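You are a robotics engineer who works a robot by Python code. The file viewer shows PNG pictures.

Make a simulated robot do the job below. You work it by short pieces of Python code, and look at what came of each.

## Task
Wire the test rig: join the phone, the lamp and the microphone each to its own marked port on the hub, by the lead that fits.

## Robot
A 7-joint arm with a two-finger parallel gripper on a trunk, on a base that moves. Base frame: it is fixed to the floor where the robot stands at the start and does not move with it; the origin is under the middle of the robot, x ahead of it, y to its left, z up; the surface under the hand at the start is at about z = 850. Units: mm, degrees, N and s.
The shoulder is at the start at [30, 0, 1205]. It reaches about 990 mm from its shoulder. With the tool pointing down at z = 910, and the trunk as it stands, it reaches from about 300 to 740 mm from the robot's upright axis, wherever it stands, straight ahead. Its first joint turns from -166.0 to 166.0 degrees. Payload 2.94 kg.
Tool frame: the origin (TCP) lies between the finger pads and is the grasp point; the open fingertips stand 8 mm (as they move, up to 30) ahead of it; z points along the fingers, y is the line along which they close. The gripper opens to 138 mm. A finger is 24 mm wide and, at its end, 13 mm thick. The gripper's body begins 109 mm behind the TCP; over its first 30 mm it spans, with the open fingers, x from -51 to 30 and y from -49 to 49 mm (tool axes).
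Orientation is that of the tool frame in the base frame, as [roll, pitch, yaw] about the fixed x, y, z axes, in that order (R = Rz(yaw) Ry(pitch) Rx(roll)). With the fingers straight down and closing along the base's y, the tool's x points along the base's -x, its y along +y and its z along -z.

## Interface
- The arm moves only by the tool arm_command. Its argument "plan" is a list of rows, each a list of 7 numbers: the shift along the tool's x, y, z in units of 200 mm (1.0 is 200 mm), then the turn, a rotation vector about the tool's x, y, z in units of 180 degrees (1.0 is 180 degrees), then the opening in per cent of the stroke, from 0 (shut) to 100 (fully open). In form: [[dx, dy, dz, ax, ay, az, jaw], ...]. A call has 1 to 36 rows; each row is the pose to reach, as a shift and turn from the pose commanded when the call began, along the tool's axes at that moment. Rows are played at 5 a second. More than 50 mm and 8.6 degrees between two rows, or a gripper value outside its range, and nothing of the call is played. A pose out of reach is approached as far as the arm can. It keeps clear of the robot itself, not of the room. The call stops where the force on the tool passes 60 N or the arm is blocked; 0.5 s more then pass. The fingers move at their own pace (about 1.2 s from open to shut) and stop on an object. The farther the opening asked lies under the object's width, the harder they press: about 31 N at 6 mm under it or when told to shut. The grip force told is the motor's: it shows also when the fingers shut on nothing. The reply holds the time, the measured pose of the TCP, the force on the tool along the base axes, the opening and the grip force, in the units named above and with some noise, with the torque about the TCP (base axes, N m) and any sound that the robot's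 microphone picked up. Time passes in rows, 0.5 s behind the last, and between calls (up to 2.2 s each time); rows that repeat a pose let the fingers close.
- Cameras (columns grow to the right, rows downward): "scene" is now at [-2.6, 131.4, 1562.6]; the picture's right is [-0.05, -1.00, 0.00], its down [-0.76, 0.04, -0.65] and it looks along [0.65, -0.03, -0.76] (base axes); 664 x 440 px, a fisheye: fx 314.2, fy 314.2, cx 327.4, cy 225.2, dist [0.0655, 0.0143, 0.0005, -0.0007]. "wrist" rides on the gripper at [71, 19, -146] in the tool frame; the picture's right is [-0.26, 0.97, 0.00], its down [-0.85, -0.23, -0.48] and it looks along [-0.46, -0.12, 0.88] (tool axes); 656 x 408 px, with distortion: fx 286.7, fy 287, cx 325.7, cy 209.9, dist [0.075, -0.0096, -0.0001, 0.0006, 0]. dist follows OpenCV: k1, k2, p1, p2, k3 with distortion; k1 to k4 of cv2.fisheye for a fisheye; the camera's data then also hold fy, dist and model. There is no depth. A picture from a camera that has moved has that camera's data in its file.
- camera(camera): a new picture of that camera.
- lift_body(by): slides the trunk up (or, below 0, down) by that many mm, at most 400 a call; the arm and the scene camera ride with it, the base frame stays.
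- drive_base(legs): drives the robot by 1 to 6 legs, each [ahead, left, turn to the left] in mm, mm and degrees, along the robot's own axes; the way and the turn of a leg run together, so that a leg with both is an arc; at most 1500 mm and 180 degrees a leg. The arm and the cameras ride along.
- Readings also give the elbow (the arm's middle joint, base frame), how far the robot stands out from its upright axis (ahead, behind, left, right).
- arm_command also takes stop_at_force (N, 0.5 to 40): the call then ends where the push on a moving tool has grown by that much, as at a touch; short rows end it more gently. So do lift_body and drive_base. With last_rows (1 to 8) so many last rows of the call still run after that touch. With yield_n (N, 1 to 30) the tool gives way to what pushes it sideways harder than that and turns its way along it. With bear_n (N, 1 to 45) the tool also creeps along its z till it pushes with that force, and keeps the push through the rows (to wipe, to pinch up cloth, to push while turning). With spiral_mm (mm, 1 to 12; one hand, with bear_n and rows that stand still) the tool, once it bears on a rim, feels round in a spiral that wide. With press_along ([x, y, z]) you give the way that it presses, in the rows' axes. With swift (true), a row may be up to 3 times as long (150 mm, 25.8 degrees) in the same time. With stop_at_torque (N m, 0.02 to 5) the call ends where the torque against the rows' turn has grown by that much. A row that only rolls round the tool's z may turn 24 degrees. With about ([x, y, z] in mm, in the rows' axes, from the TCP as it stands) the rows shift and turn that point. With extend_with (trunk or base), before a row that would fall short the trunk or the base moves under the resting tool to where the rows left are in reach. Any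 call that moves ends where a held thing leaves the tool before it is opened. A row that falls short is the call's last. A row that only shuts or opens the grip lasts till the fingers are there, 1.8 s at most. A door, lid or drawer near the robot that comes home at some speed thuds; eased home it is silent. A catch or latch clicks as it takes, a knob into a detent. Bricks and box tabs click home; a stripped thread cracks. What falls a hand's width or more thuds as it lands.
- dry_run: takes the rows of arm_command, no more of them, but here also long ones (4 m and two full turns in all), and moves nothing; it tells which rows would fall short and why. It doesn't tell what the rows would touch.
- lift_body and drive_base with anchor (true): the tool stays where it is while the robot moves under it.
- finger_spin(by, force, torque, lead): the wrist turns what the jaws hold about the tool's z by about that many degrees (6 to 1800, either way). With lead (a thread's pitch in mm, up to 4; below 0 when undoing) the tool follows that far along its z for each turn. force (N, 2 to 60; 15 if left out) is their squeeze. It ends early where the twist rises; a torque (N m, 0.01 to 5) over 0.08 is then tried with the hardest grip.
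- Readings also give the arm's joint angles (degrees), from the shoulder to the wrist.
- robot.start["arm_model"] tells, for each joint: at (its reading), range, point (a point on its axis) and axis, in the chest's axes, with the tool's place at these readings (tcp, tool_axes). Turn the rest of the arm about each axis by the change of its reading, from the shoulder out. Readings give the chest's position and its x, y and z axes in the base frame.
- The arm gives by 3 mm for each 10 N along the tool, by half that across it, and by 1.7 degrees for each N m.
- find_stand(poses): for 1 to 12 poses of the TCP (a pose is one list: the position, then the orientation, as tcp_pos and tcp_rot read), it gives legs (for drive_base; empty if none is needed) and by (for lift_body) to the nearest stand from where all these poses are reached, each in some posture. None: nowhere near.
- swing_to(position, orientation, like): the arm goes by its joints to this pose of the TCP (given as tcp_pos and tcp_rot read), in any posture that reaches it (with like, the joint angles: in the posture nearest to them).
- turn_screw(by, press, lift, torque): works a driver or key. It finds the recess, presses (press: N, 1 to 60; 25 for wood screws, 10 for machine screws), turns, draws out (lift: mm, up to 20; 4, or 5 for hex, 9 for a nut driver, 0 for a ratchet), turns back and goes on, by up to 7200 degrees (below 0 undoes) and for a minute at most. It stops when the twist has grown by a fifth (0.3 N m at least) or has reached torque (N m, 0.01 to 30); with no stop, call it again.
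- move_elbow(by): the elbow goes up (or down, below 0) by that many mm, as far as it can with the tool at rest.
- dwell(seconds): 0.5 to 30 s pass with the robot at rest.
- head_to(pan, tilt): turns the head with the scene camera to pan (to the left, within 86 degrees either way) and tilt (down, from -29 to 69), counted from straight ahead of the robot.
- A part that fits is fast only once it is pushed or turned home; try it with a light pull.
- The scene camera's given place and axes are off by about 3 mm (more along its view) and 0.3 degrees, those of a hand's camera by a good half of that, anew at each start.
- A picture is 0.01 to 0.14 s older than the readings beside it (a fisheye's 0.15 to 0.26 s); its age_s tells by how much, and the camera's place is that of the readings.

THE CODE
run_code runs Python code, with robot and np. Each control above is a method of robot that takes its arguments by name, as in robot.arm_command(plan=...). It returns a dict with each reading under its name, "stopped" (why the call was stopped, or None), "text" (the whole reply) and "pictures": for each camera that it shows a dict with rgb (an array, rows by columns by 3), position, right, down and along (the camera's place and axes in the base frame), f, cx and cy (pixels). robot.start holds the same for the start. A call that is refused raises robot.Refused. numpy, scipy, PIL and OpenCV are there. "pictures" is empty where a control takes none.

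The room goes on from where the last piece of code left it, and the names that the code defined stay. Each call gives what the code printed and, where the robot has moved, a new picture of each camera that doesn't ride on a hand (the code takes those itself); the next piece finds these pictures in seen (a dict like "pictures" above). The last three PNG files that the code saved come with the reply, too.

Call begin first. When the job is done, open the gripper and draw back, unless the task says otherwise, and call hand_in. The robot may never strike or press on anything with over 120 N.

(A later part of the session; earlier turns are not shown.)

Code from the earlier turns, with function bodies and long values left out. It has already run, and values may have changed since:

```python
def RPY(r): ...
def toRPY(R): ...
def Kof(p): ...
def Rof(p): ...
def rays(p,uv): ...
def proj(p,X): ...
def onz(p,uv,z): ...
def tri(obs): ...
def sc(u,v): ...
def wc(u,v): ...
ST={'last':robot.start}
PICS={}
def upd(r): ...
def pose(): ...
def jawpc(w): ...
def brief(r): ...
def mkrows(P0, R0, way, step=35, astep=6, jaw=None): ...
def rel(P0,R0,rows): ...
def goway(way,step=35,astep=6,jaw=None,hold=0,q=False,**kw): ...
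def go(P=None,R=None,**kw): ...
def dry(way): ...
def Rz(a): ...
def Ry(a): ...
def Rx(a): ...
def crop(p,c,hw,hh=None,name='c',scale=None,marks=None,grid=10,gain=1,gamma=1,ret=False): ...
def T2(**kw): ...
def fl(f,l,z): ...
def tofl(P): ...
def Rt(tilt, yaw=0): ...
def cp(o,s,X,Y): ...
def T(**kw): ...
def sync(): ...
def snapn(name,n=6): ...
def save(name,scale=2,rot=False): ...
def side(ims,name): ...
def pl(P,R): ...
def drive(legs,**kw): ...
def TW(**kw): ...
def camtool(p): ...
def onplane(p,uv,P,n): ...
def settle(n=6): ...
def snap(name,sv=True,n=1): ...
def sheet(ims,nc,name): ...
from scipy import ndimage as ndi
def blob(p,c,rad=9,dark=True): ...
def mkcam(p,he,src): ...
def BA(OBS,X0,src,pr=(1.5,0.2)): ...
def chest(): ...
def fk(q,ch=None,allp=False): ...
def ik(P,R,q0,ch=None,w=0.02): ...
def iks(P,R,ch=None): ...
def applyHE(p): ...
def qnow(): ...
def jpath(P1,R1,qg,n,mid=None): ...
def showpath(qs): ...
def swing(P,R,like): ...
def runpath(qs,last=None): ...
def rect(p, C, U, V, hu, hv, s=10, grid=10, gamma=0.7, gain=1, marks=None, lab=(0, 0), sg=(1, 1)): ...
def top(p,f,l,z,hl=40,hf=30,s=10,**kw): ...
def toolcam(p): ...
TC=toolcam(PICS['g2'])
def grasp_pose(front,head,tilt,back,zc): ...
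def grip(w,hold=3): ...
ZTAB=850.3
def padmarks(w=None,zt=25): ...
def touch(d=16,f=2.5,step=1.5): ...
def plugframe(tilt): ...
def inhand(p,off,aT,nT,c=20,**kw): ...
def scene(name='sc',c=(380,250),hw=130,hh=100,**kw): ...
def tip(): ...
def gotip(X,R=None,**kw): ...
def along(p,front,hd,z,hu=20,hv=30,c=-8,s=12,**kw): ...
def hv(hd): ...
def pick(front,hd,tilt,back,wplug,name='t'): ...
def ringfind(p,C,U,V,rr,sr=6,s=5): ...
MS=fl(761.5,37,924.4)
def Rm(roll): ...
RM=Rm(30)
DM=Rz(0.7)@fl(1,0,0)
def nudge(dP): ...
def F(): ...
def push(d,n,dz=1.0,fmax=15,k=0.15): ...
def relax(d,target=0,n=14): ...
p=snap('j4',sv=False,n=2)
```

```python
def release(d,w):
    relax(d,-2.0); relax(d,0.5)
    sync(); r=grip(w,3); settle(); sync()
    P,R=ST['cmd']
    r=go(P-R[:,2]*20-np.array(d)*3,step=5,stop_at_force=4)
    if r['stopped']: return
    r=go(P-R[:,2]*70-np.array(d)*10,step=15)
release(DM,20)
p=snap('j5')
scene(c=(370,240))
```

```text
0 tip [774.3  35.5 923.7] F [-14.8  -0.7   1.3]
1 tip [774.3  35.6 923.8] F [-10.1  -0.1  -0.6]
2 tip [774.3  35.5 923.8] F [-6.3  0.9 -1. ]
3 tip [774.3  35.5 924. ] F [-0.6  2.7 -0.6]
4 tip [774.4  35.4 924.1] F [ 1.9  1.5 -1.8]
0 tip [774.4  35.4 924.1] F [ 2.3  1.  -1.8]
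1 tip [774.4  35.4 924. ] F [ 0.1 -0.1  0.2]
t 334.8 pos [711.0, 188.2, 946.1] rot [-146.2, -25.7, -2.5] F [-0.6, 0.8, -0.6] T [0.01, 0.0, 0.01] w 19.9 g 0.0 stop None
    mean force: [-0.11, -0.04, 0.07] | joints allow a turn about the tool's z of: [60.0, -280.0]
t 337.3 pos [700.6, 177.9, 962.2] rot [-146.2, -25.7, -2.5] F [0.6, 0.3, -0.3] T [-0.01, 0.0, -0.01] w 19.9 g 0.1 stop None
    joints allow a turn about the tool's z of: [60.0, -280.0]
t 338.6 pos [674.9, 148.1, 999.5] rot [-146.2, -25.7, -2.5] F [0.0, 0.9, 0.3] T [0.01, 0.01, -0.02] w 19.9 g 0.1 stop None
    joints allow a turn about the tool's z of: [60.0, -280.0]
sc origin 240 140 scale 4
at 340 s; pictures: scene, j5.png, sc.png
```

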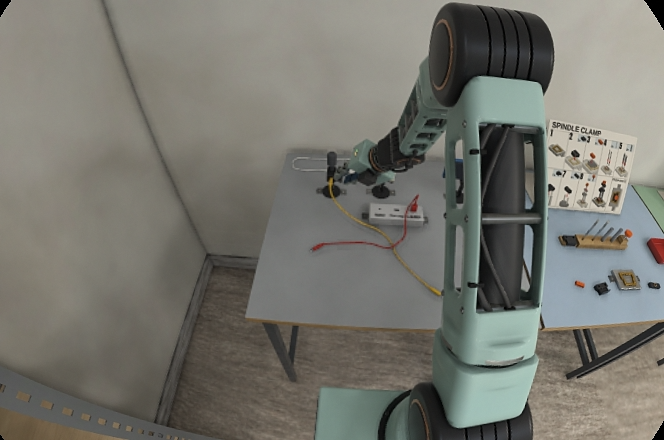

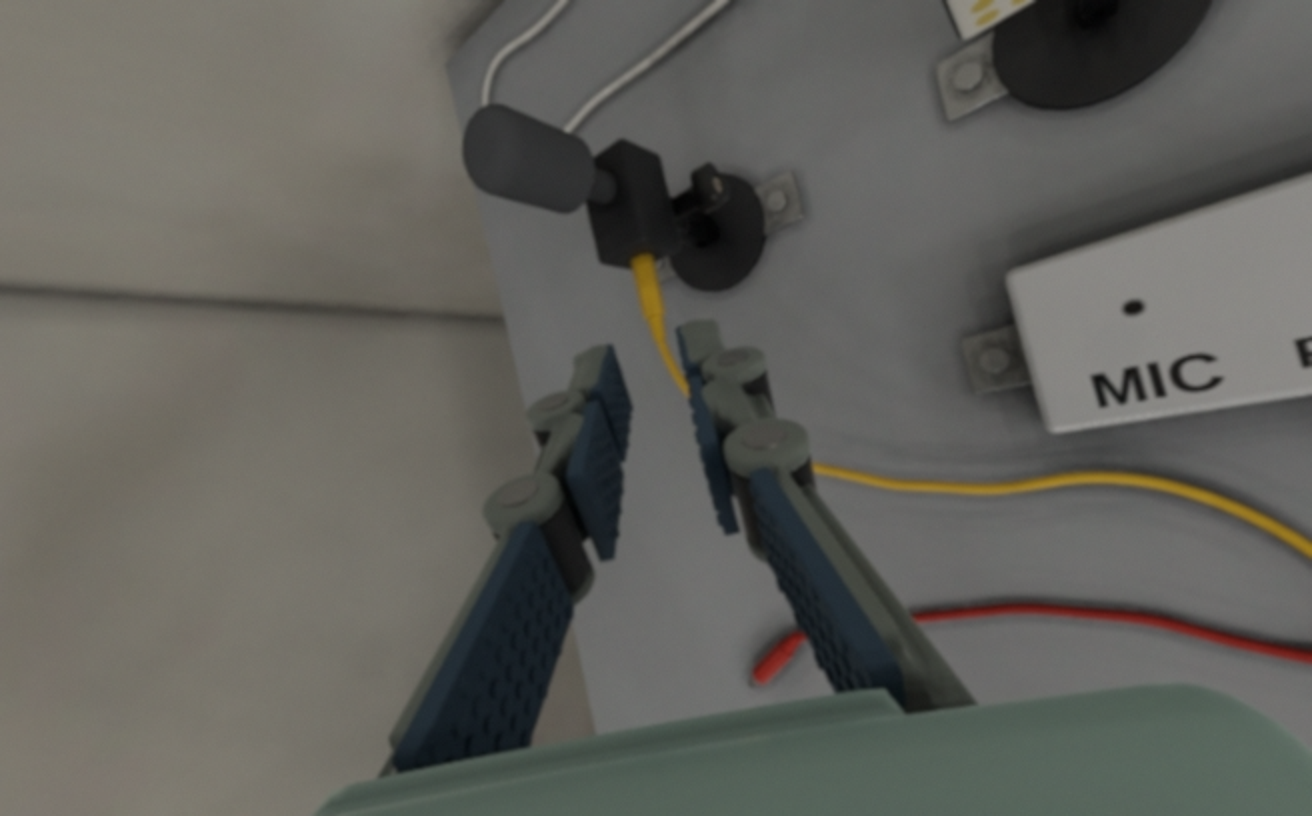

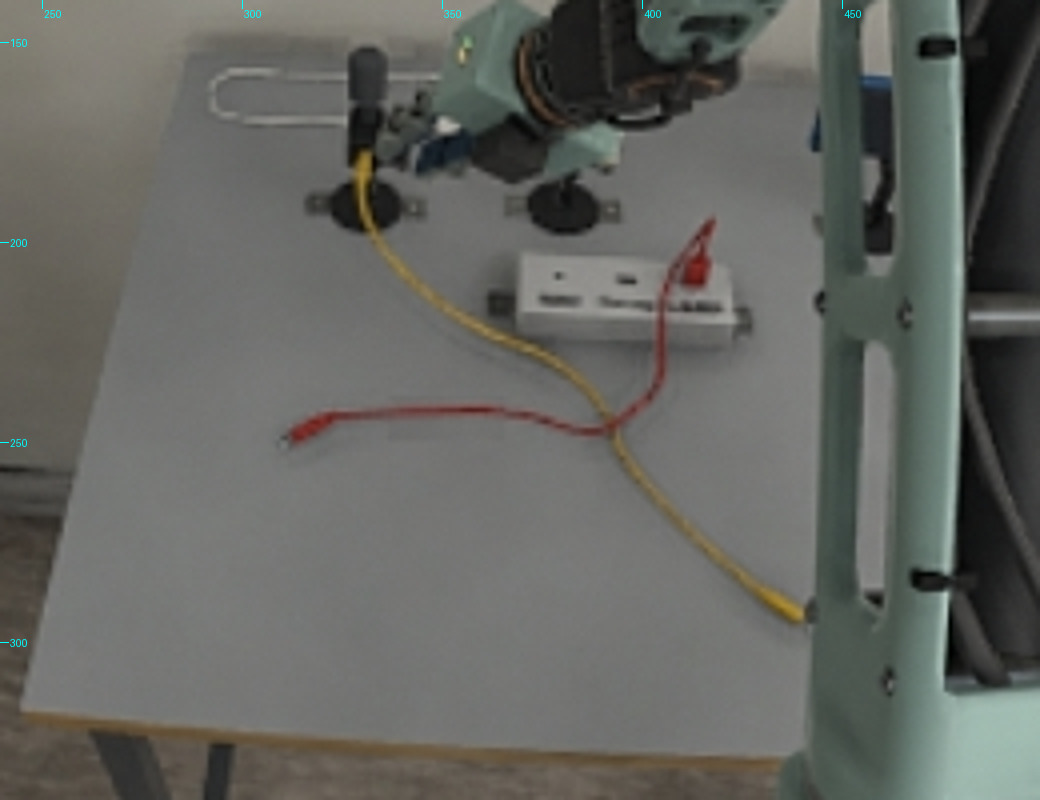

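```python
LS=fl(796.7,-124,961)
r=goway([(fl(680,-40,1060),Rt(-15,-130)),(fl(740,-130,1060),Rt(0,-90))],jaw=70); print(qnow())
snap('l1',sv=False,n=2)
r=goway([(fl(750,-150,1040),Rt(10,-45))]); print(qnow())
snap('l2',sv=False,n=2)
r=goway([(fl(740,-124,1020),Rt(15,0))]); print(qnow())
snap('l3',sv=False,n=2)
r=goway([(fl(745,-110,1030),Rt(15,45))]); print(qnow())
snap('l4',sv=False,n=2)
ims=[];ob=[]
for k in ['l1','l2','l3','l4']:
    p=PICS[k]; X,sc_=ringfind(p,LS,fl(0,-1,0),fl(1,0,0),3.7); print(k,tofl(X),round(float(sc_),2),tofl(p['position']))
    ims.append(top(p,796.7,-124,961,42,25,s=7,grid=10,gamma=.6,marks=[X])); ob.append((p,proj(p,X)[0]))
sheet(ims,2,'c')
X,e=tri(ob);print(tofl(X),e)
```

```text
t 343.8 pos [750.2, 44.6, 1060.7] rot [179.9, 0.1, 103.0] F [0.1, -0.1, -0.3] T [0.01, -0.02, 0.02] w 97.0 g 0.0 stop None
    joints allow a turn about the tool's z of: [90.0, -280.0]
[ -9.8  56.1 -18.3  48.1  15.4  77.7  86.4]
t 347.3 pos [765.6, 26.4, 1039.7] rot [-179.7, 10.1, 148.1] F [0.2, -0.3, 0.6] T [0.01, -0.02, 0.02] w 96.6 g 0.1 stop None
    joints allow a turn about the tool's z of: [140.0, -240.0]
[-10.6  51.9 -13.8  59.6   3.5  62.7  46.6]
t 350.7 pos [749.7, 48.4, 1021.1] rot [-179.9, 14.9, -166.9] F [-0.2, -0.6, 0.7] T [-0.01, -0.03, 0.01] w 96.6 g 0.0 stop None
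    joints allow a turn about the tool's z of: [200.0, -210.0]
[-3.3 44.5 -0.2 76.5 -1.3 44.2  4.5]
t 354.1 pos [752.2, 62.8, 1030.7] rot [-179.9, 14.8, -121.8] F [0.3, -0.6, 0.7] T [-0.03, -0.01, 0.02] w 96.7 g 0.1 stop None
    joints allow a turn about the tool's z of: [240.0, -150.0]
[  9.8  49.   17.4  68.3  -3.6  53.2 -42.3]
l1 [ 795.5 -123.   961. ] 0.97 [ 761.26  -56.66 1204.81]
l2 [ 796.5 -122.2  961. ] 0.97 [ 699.62  -66.87 1169.61]
l3 [ 796.1 -122.8  961. ] 0.95 [ 636.41 -102.22 1142.84]
l4 [ 795.5 -123.2  961. ] 0.97 [ 658.81 -169.21 1152.28]
[ 795.99 -122.79  960.83] [[0.5, -0.5], [-1.0, 0.3], [-0.0, -0.2], [0.2, 0.5]]
at 356 s; pictures: scene, c.png
```

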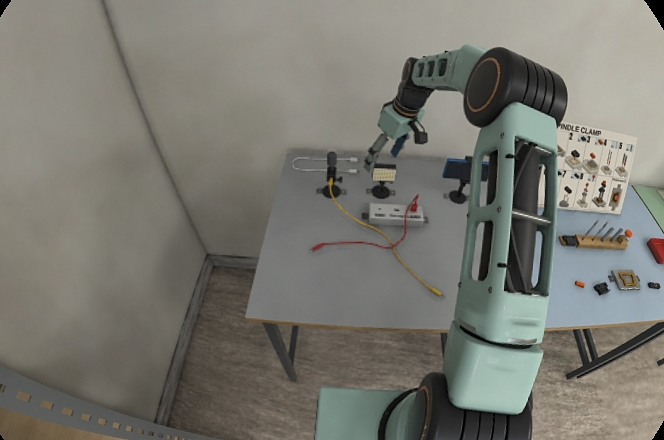

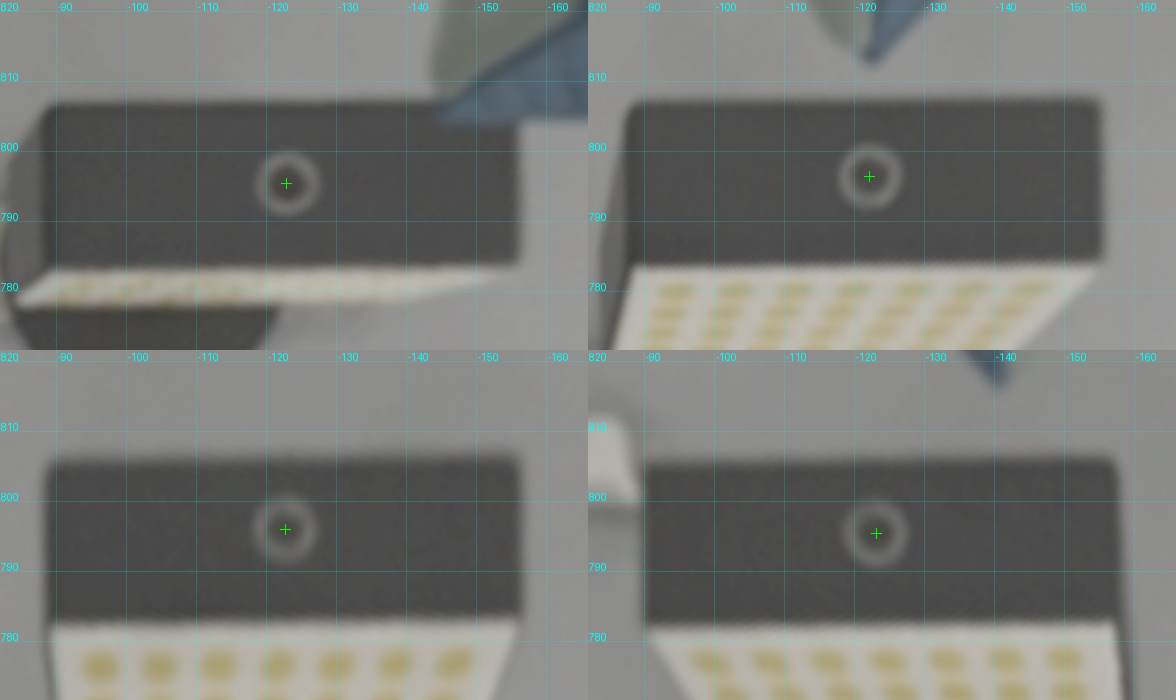

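```python
LS=X
def dots(p):
    C=fl(782,-123,938)
    im=rect(p,C,fl(0,-1,0),[0,0,1],40,28,s=6,grid=0,gamma=1); a=np.array(im).astype(float)
    y=(a[...,0]+a[...,1])/2-a[...,2]; m=y>0.55*np.percentile(y,99.5); lab,n=ndi.label(m)
    cs=np.array([c for c,s in zip(ndi.center_of_mass(y,lab,range(1,n+1)),ndi.sum(m,lab,range(1,n+1))) if s>150])
    P=C+np.outer((cs[:,1]+.5)/6-40,fl(0,-1,0))+np.outer(28-(cs[:,0]+.5)/6,[0,0,1])
    return P,im
D={};ims=[]
for k in ['l3','l4','i8','i1','k2']:
    P,im=dots(PICS[k]); ims.append(im); print(k,len(P))
    if len(P)==35:
        Q=tofl(P); o=np.argsort(Q[:,2]); o=np.concatenate([o[7*i:7*i+7][np.argsort(Q[o[7*i:7*i+7],1])] for i in range(5)]); D[k]=proj(PICS[k],P[o])
sheet(ims,3,'c')
Xs=np.array([tofl(tri([(PICS[k],D[k][i]) for k in D])[0]) for i in range(35)])
print(Xs[[0,6,28,34]]); A=np.c_[Xs[:,1]+123,Xs[:,2]-938,np.ones(35)]; co=np.linalg.lstsq(A,Xs[:,0],rcond=None)[0]; print('yaw',-np.degrees(co[0]),'lean back',np.degrees(co[1]),co[2])
print('roll',np.degrees(np.polyfit(Xs[:7,1],Xs[:7,2],1)[0]))
```

```text
l3 7
l4 7
i8 35
i1 35
k2 35
[[ 782.37 -148.97  918.58]
 [ 781.81  -96.48  918.53]
 [ 782.3  -148.84  952.57]
 [ 781.82  -96.36  952.55]]
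yaw 0.47571787603934507 lean back 0.15817000535333742 782.0405991417281
roll -0.06790499190779513
at 356 s; pictures: c.png
```

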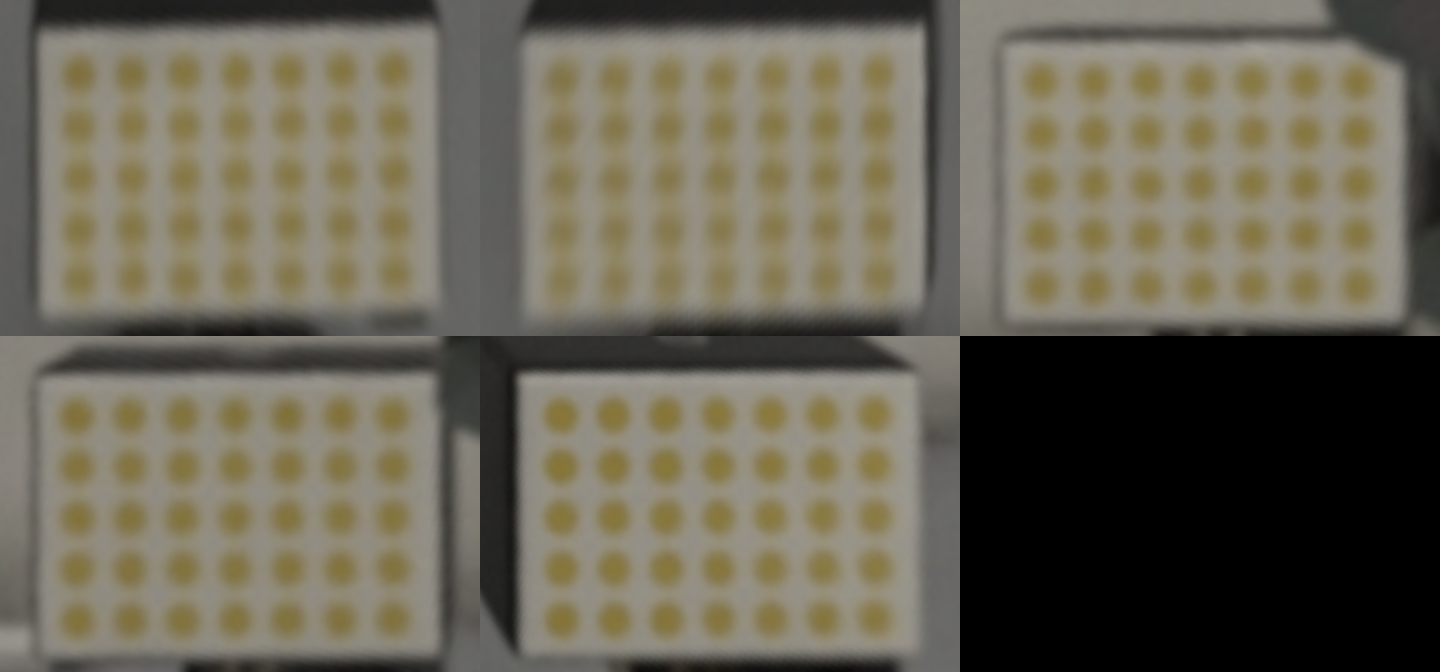

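```python
ps=robot.camera(camera='scene')['pictures']['scene']
X=tofl(onz(ps,[(312,248.5),(323,243.5)],855)); print(X); hd=np.degrees(np.arctan2(*(X[0]-X[1])[[1,0]])); print(hd)
P,R=grasp_pose(X[0],hd,30,23,ZTAB+35)
r=goway([(fl(660,-100,1050),Rt(0,0)),(P+[0,0,80],R),(P,R)],jaw=jawpc(40)); print(qnow(),tofl(r['elbow']))
p=snap('d1',n=2)
along('d1',X[0],hd,855,hu=25,hv=35).save('c.png')
```

```text
[[546.31  71.03 855.  ]
 [566.33  42.54 855.  ]]
125.10063360164905
t 360.5 pos [534.7, 175.6, 916.1] rot [-179.8, -29.9, 138.2] F [0.4, -0.6, 0.3] T [-0.01, 0.0, 0.01] w 39.5 g 0.0 stop None
    joints allow a turn about the tool's z of: [140.0, -270.0]
[-7.  53.7  4.  84.4 27.8 58.9 46.9] [ 385.12 -120.01 1388.3 ]
at 362 s; pictures: scene, d1.png, c.png
```

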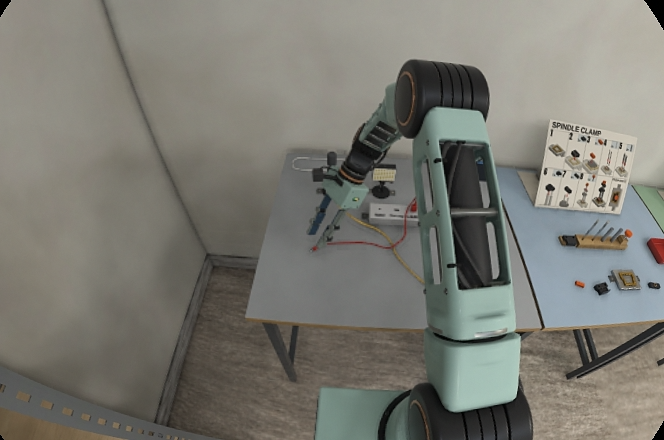

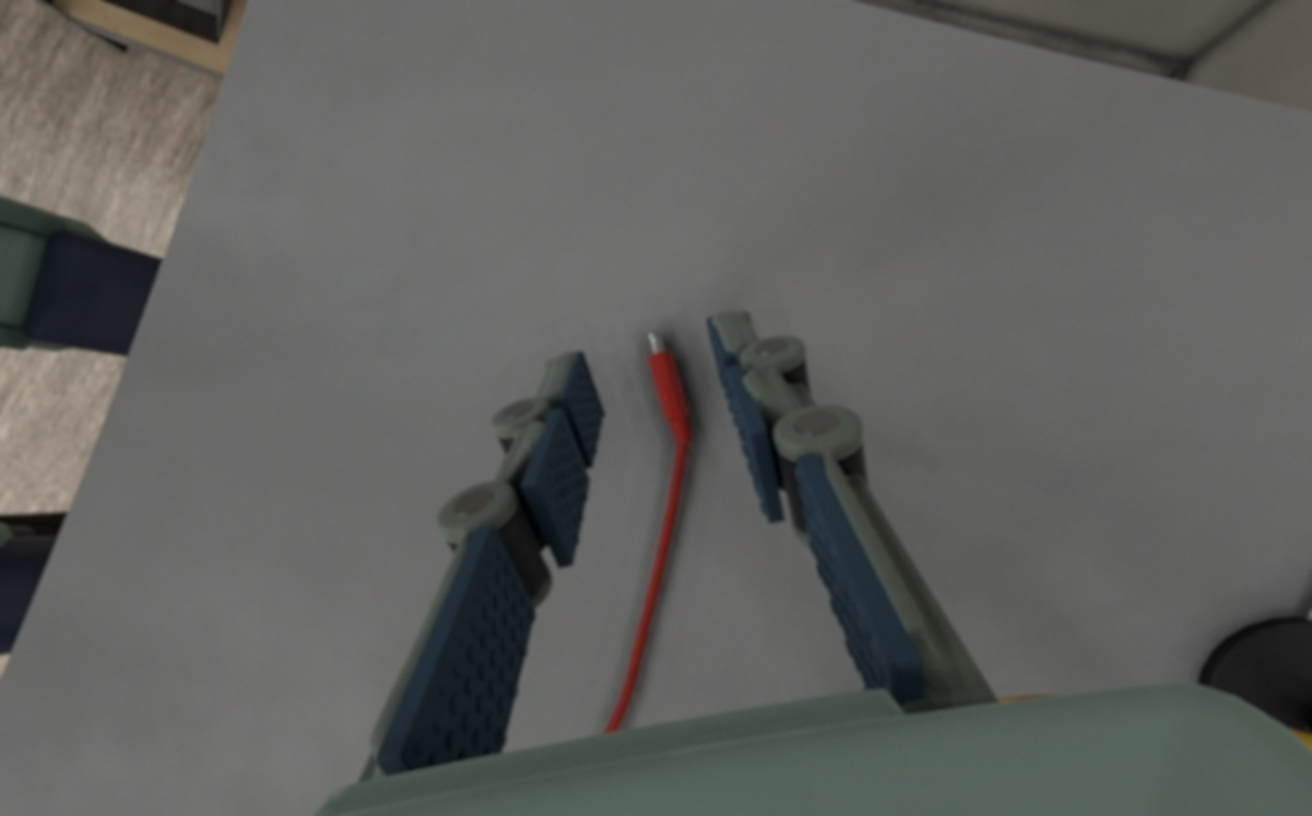

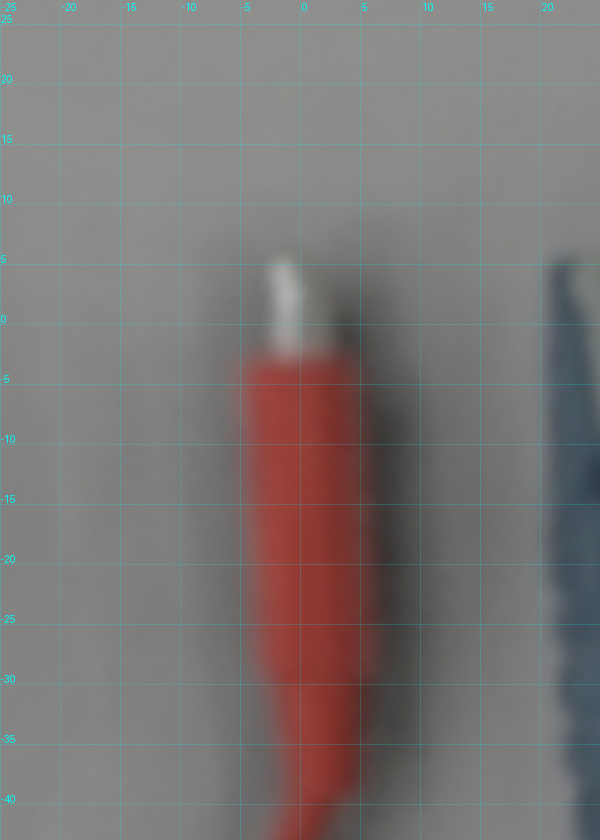

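```python
fr=X[0]+hv(hd)*-3.2+0.1*np.cross(hv(hd),[0,0,1]); hd=hd+2.9
pick(fr,hd,30,22.5,10.5,'ba')
aT,nT=plugframe(30); inhand('ba2',ST['gripP'][0][2]-855.3,aT,nT,20).save('c2.png')
```

```text
touch corner [563.19  52.55 851.74] [0.3, 0.14, 0.39]
touch corner [562.98  51.68 849.64] [-0.13, -0.26, 0.12]
9.9 18.3
9.9 30.5
9.9 31.2 None
t 378.3 pos [538.6, 174.0, 910.7] rot [-179.8, -29.8, 140.9] F [-0.2, 0.1, 0.2] T [0.02, 0.02, -0.03] w 9.9 g 30.8 stop None
    joints allow a turn about the tool's z of: [140.0, -270.0]
grip z 879.8
at 380 s; pictures: scene, c.png, c2.png
```

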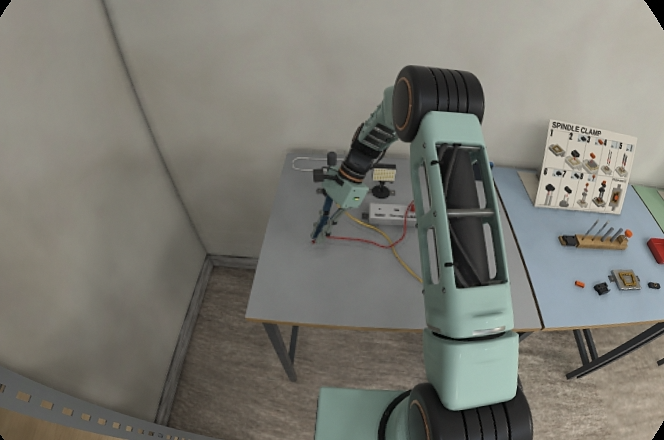

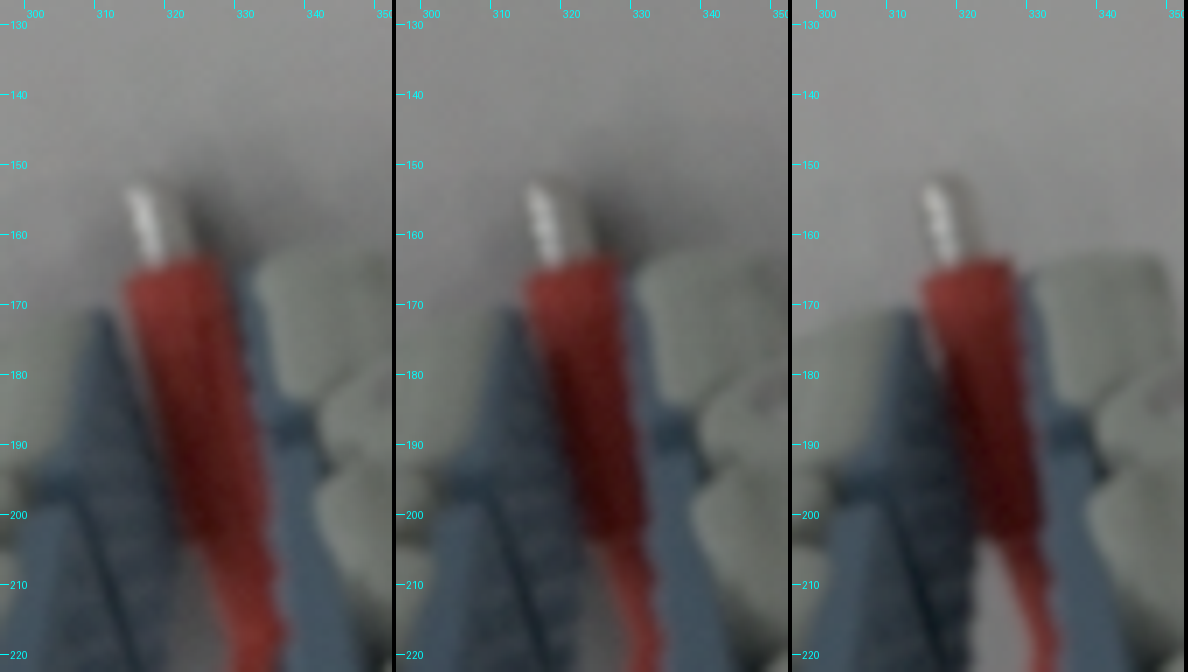

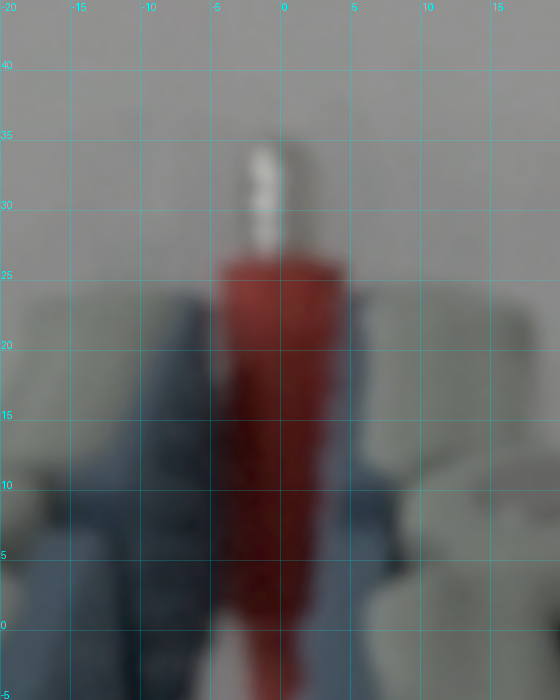

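```python
tipT=aT*35-nT*25.3+np.array([0,-0.8,0])
RL=Rt(60,0.7)
r=goway([(fl(590,10,1000),Rt(-25,-50)),(fl(640,-70,1090),Rt(-10,-30))],step=20); print(qnow())
tg=(fl(750,-135,1170),RL)
qs=jpath(*tg,[0,30,0,110,0,-20,0],6); showpath(qs)
scene(c=(370,220))
```

```text
t 382.9 pos [642.1, 77.0, 1089.0] rot [179.8, -10.0, 163.2] F [0.5, 0.0, 0.4] T [0.0, 0.01, -0.01] w 9.9 g 30.9 stop None
    joints allow a turn about the tool's z of: [150.0, -230.0]
[-6.8 42.3 -1.7 67.9  7.2 78.1 33.8]
[-6. 34. -1. 79.  7. 63. 27.] tcp [ 661.  -81. 1102.] z [ 0.06  0.11 -0.99] x [-0.9   0.43 -0.01] cam [ 595.  -49. 1249.] elb [ 310. -137. 1480.]
[-5. 28. -1. 89.  7. 47. 20.] tcp [ 679.  -92. 1116.] z [ 0.27  0.11 -0.96] x [-0.91  0.36 -0.22] cam [ 581.  -64. 1244.] elb [ 278. -143. 1504.]
[-4. 24. -1. 97.  8. 32. 14.] tcp [ 696. -103. 1129.] z [ 0.46  0.09 -0.88] x [-0.86  0.29 -0.42] cam [ 572.  -78. 1233.] elb [ 254. -147. 1519.]
[ -3.  21.  -1. 104.   8.  16.   7.] tcp [ 714. -114. 1143.] z [ 0.62  0.07 -0.78] x [-0.77  0.2  -0.6 ] cam [ 570.  -91. 1217.] elb [ 238. -150. 1527.]
[ -3.  20.  -0. 109.   8.   1.   0.] tcp [ 732. -124. 1157.] z [ 0.76  0.04 -0.65] x [-0.65  0.1  -0.75] cam [ 576. -104. 1200.] elb [ 234. -151. 1529.]
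[ -3.  21.  -0. 113.   8. -14.  -7.] tcp [ 750. -135. 1170.] z [ 0.87  0.01 -0.5 ] x [-0.5  -0.01 -0.87] cam [ 588. -118. 1182.] elb [ 240. -152. 1526.]
sc origin 240 120 scale 4
at 383 s; pictures: scene, sc.png
```

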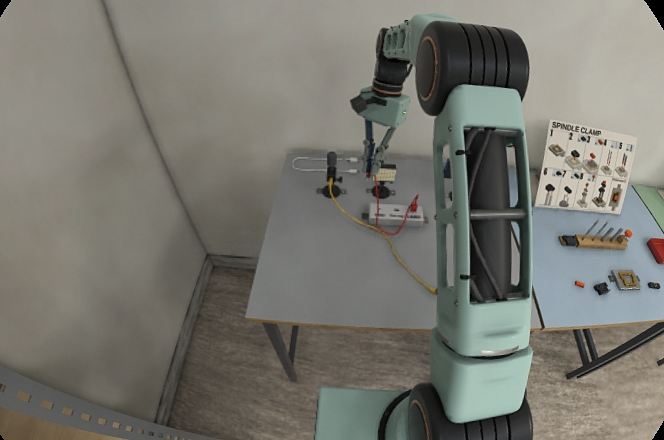

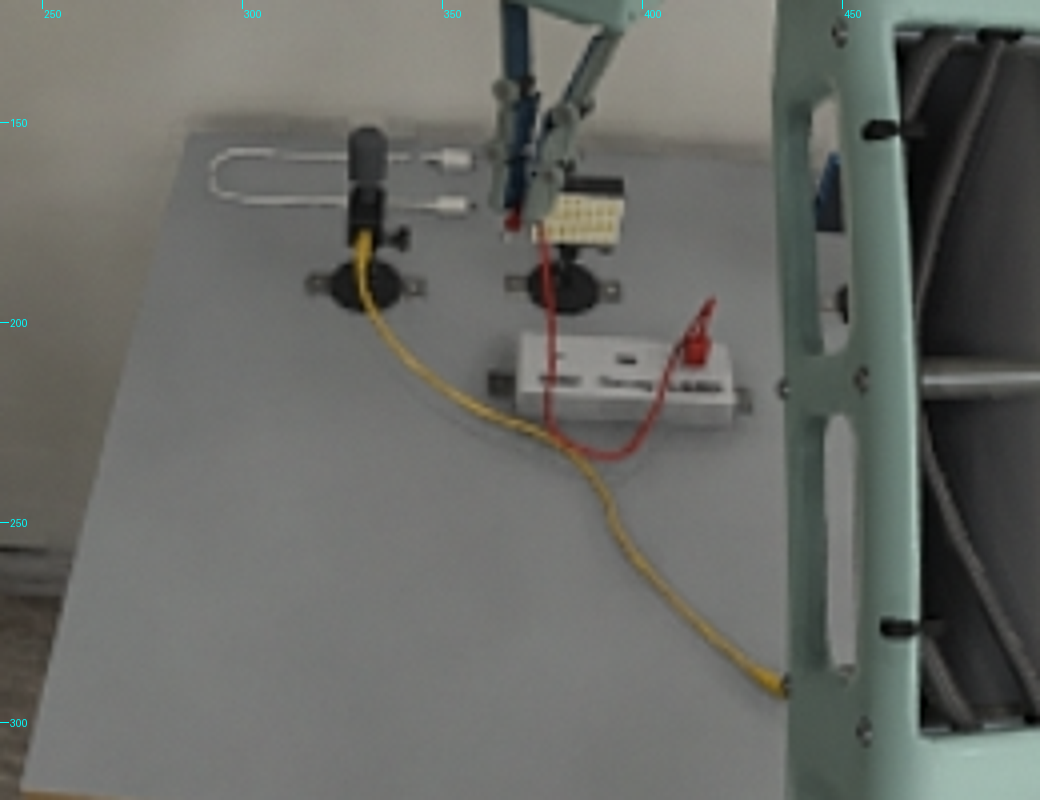

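```python
tg=(fl(775,-135,1130),RL)
qs=jpath(*tg,[0,30,0,110,0,-20,0],6,mid=[0,0,15]); showpath(qs)
r=runpath([qs[i] for i in (1,3,5)],tg)
snap('d2'); scene(c=(390,200),hw=100,hh=80)
```

```text
[-6. 34. -1. 79.  7. 62. 27.] tcp [ 665.  -81. 1104.] z [ 0.08  0.1  -0.99] x [-0.9   0.43 -0.03] cam [ 597.  -48. 1249.] elb [ 309. -136. 1480.]
[-5. 29. -1. 88.  7. 46. 21.] tcp [ 687.  -92. 1116.] z [ 0.29  0.1  -0.95] x [-0.9   0.36 -0.24] cam [ 587.  -63. 1242.] elb [ 281. -142. 1502.]
[-4. 25. -1. 96.  7. 30. 15.] tcp [ 709. -103. 1124.] z [ 0.48  0.08 -0.87] x [-0.85  0.29 -0.44] cam [ 583.  -77. 1225.] elb [ 262. -146. 1514.]
[ -4.  24.  -1. 102.   6.  14.   8.] tcp [ 731. -114. 1130.] z [ 0.64  0.06 -0.77] x [-0.76  0.2  -0.62] cam [ 586.  -90. 1201.] elb [ 255. -148. 1518.]
[ -3.  25.  -0. 107.   6.  -2.   2.] tcp [ 753. -124. 1132.] z [ 0.77  0.04 -0.64] x [-0.64  0.1  -0.76] cam [ 596. -104. 1173.] elb [ 262. -150. 1514.]
[ -2.  28.  -0. 110.   6. -18.  -5.] tcp [ 775. -135. 1130.] z [ 0.87  0.01 -0.5 ] x [-0.5  -0.01 -0.87] cam [ 613. -118. 1142.] elb [ 280. -151. 1503.]
t 387.0 pos [784.3, 43.4, 1130.7] rot [-179.8, 60.0, -166.2] F [-0.5, 0.2, -0.3] T [0.0, 0.02, -0.02] w 9.9 g 30.9 stop None
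[ -3.4  28.2  -1.2 109.4   5.2 -17.7  -3.5]
sc origin 290 120 scale 5
at 388 s; pictures: scene, d2.png, sc.png
```

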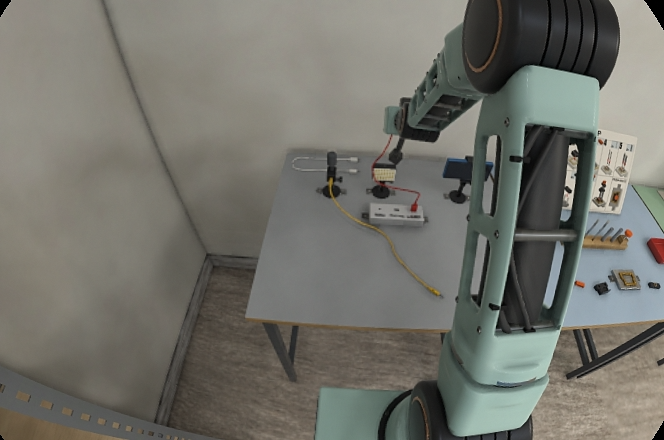

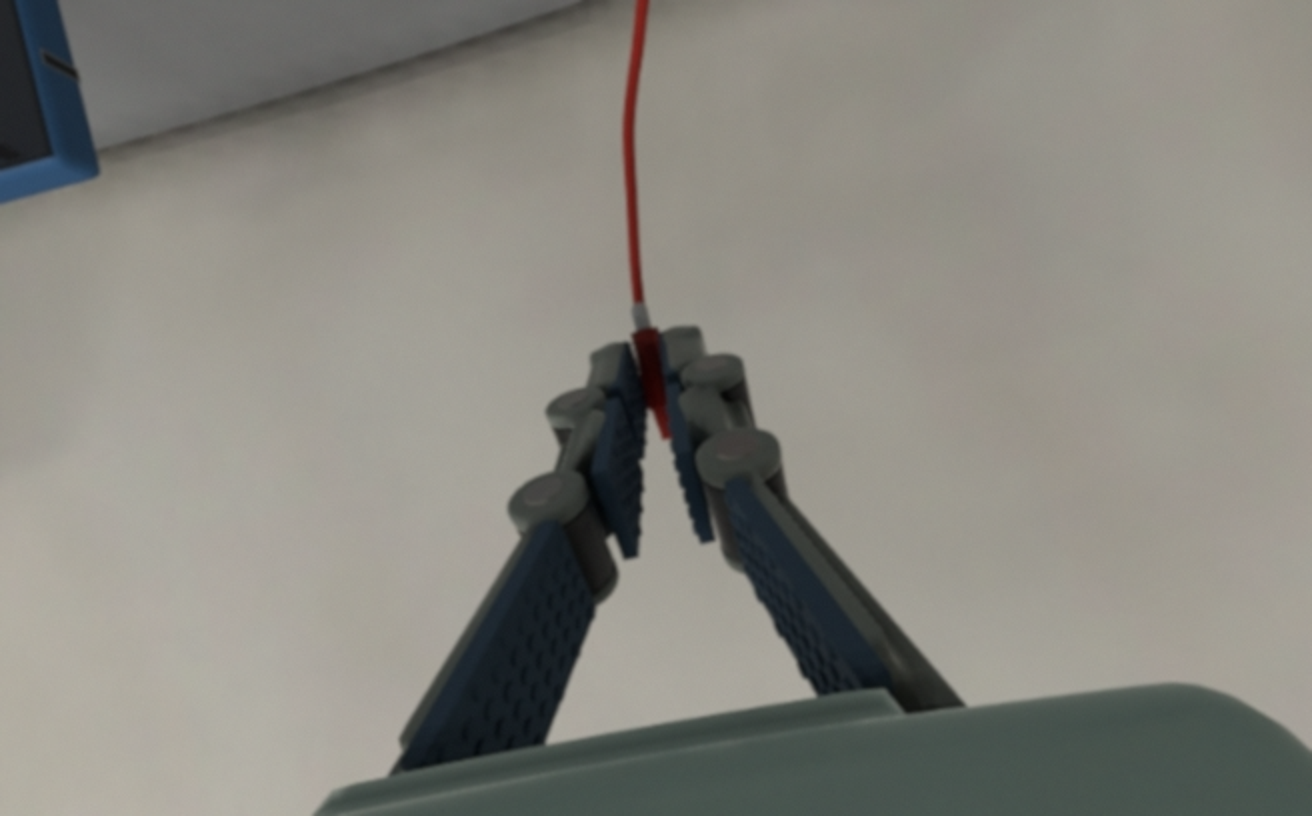

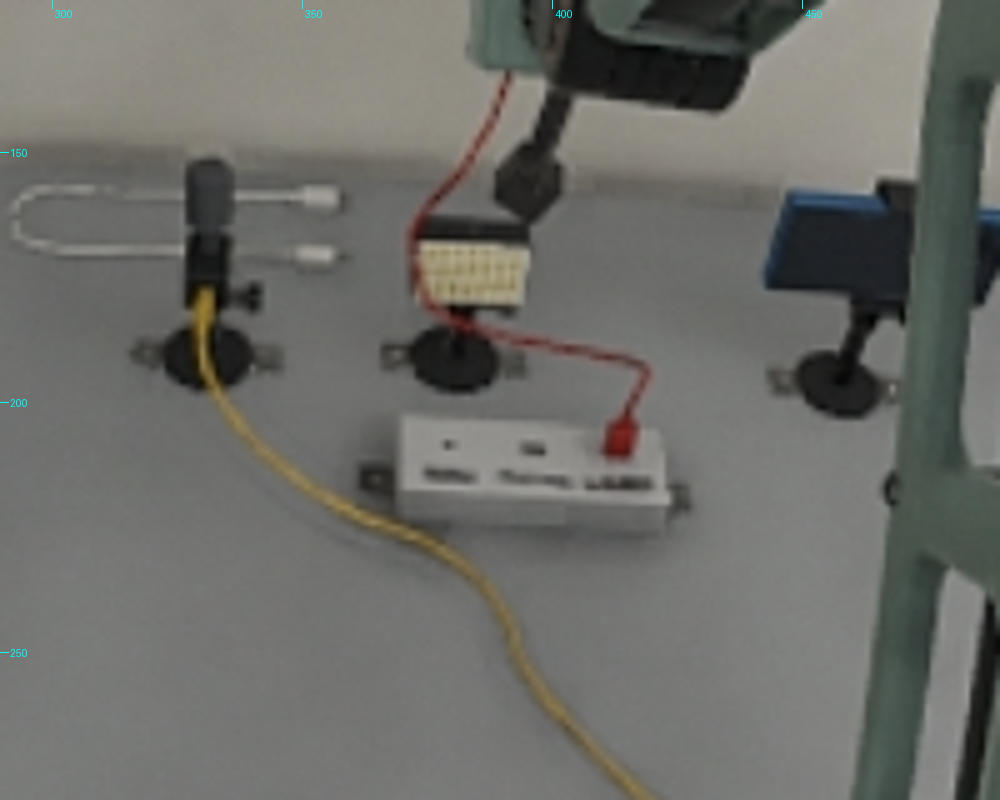

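```python
r=goway([(fl(740,-160,1140),RL),(fl(735,-215,1130),RL),(fl(765,-215,1090),RL)],step=12); print(qnow())
settle(); scene(c=(400,190),hw=100,hh=80)
```

```text
t 391.2 pos [795.3, -37.0, 1090.5] rot [-180.0, 59.8, -166.3] F [-0.5, 0.5, -0.6] T [-0.01, 0.02, -0.01] w 9.9 g 30.6 stop None
    joints allow a turn about the tool's z of: [310.0, -300.0]
[ 13.1  32.3   6.7 111.5 -12.1 -23.4   4.2]
sc origin 300 110 scale 5
at 392 s; pictures: scene, sc.png
```

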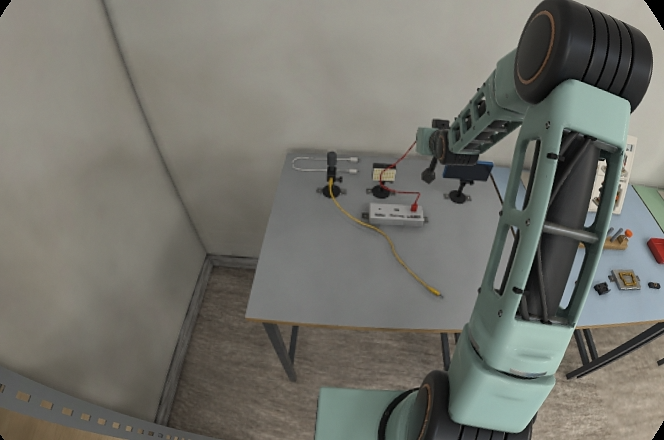

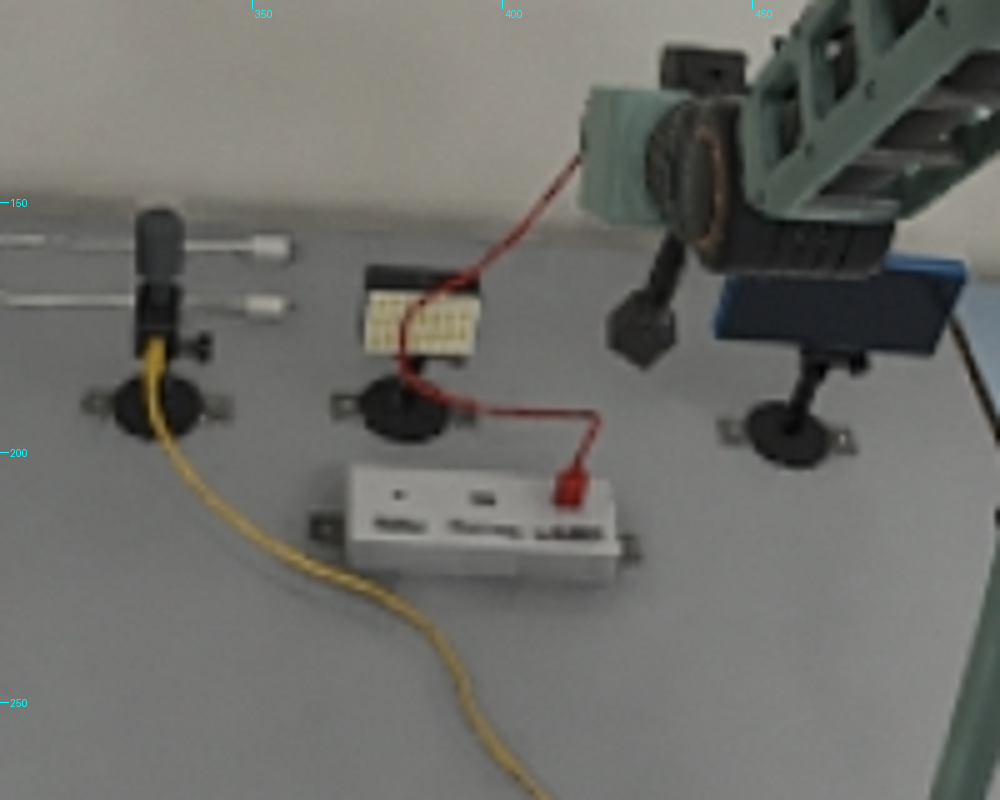

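```python
r=gotip(fl(805,-215,980),RL,step=10)
settle(); scene('sc0',c=(400,190),hw=100,hh=80)
r=gotip(LS+[0,0,12],RL,step=8); print(qnow())
p=snap('d3',n=2); print(tofl(tip()),tofl(F()))
crop(p,(320,160),55,50,'c',gamma=.6,marks=proj(p,[LS,tip()]))
```

```text
t 394.1 pos [809.0, -32.1, 1014.4] rot [-180.0, 59.8, -166.3] F [0.6, -1.3, 0.3] T [0.0, 0.0, 0.01] w 9.9 g 30.8 stop None
    joints allow a turn about the tool's z of: [310.0, -290.0]
sc0 origin 300 110 scale 5
t 397.8 pos [778.1, 55.4, 1007.2] rot [-179.8, 59.9, -166.2] F [-0.2, -0.1, -0.8] T [-0.04, 0.04, 0.0] w 9.9 g 31.3 stop None
    joints allow a turn about the tool's z of: [300.0, -300.0]
[ -3.3  42.8   1.  110.4   6.9 -33.3  -4.4]
[ 795.87 -122.95  972.46] [-0.28 -0.29 -0.29]
c origin 265 110 scale 9
at 400 s; pictures: scene, sc0.png, d3.png, c.png
```

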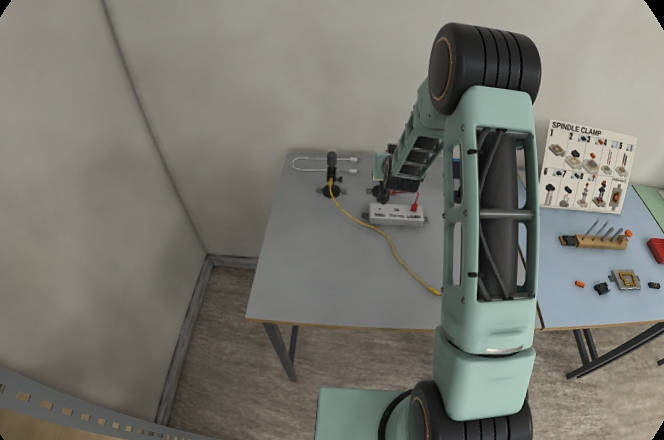

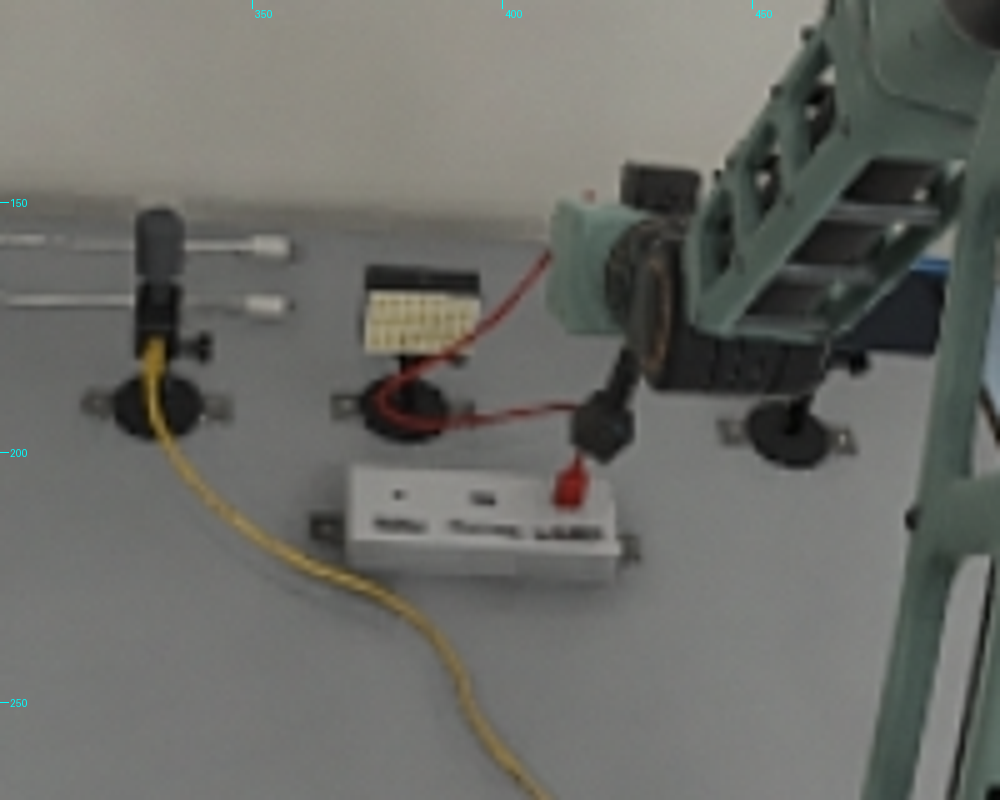

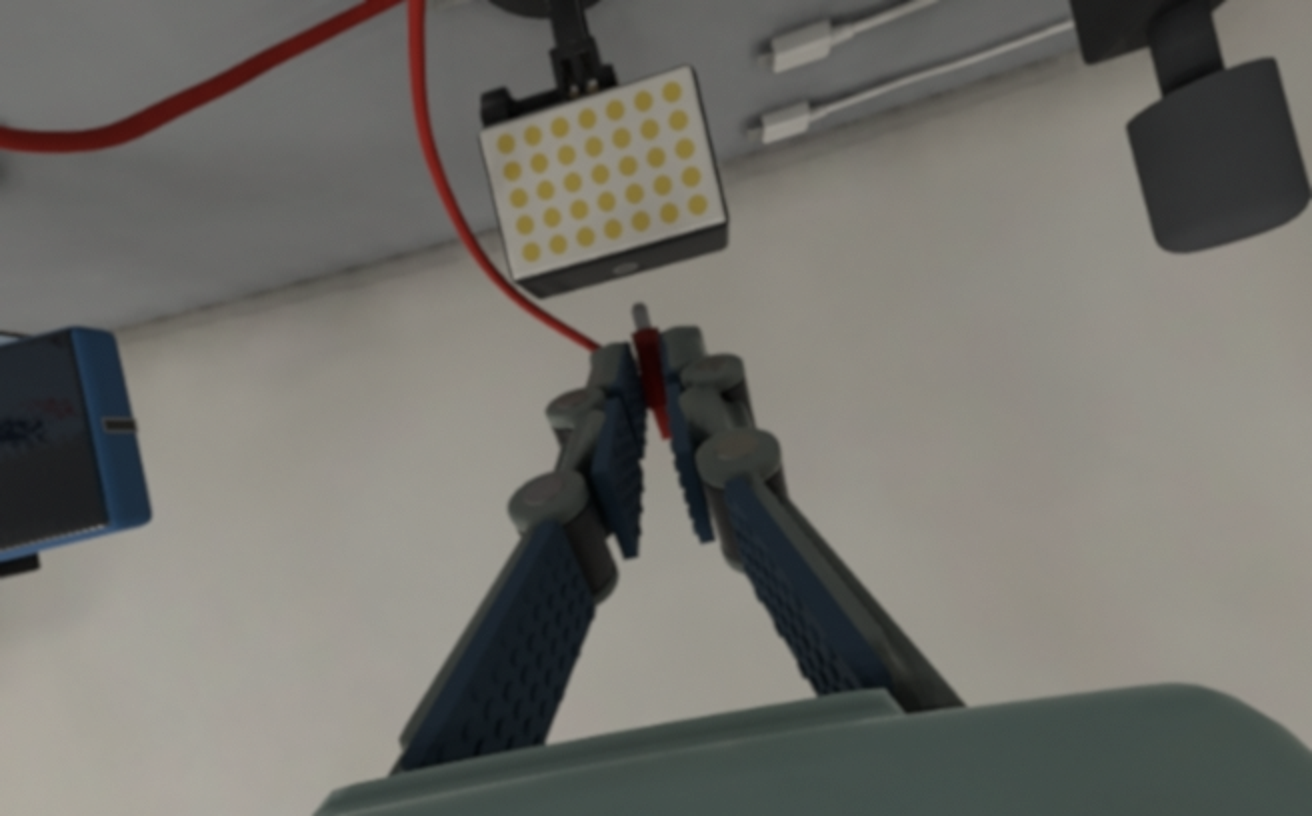

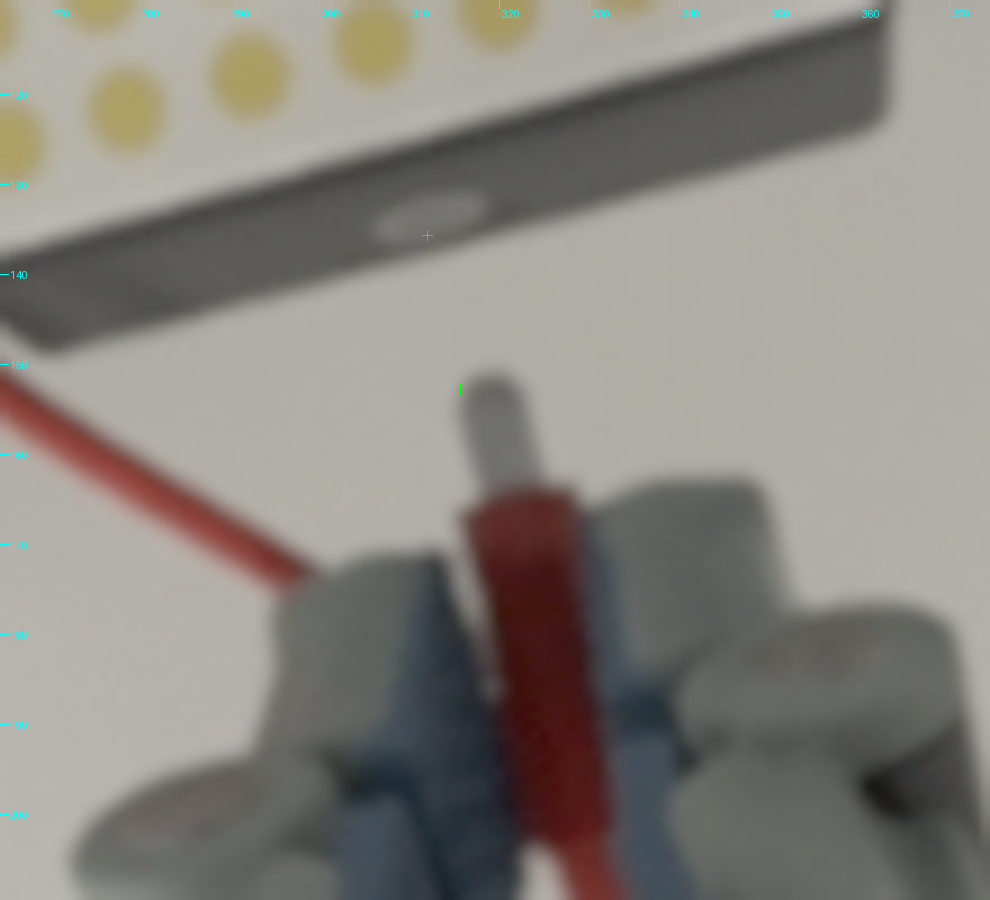

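```python
def inpl(pix,off):
    X=onplane(TC,pix,-nT*off,nT); return np.c_[X[:,1],X@aT]
o=(265,110)
print(inpl([cp(o,9,430,217),cp(o,9,491,385),cp(o,9,520,500),cp(o,9,565,840)],25.3))
d=inpl([cp(o,9,430,217),cp(o,9,491,385)],25.3); dy=d[0,0]-d[1,0]; print(dy)
R=ST['cmd'][1]
r=go(ST['cmd'][0]+R[:,1]*dy-[0,0,10],step=3)
p=snap('d4',sv=False,n=2); print(tofl(tip()))
crop(p,(320,155),25,25,'c',gamma=.6,scale=16,grid=5)
```

```text
[[-0.91 47.61]
 [ 0.66 34.62]
 [ 0.83 25.98]
 [-1.58  1.19]]
-1.5759841997157515
t 401.2 pos [777.7, 54.1, 997.9] rot [-179.8, 60.0, -166.3] F [0.3, 0.0, -0.2] T [0.0, -0.02, 0.01] w 9.9 g 31.3 stop None
    joints allow a turn about the tool's z of: [290.0, -300.0]
[ 794.91 -124.25  962.9 ]
c origin 295 130 scale 16
at 403 s; pictures: scene, c.png
```

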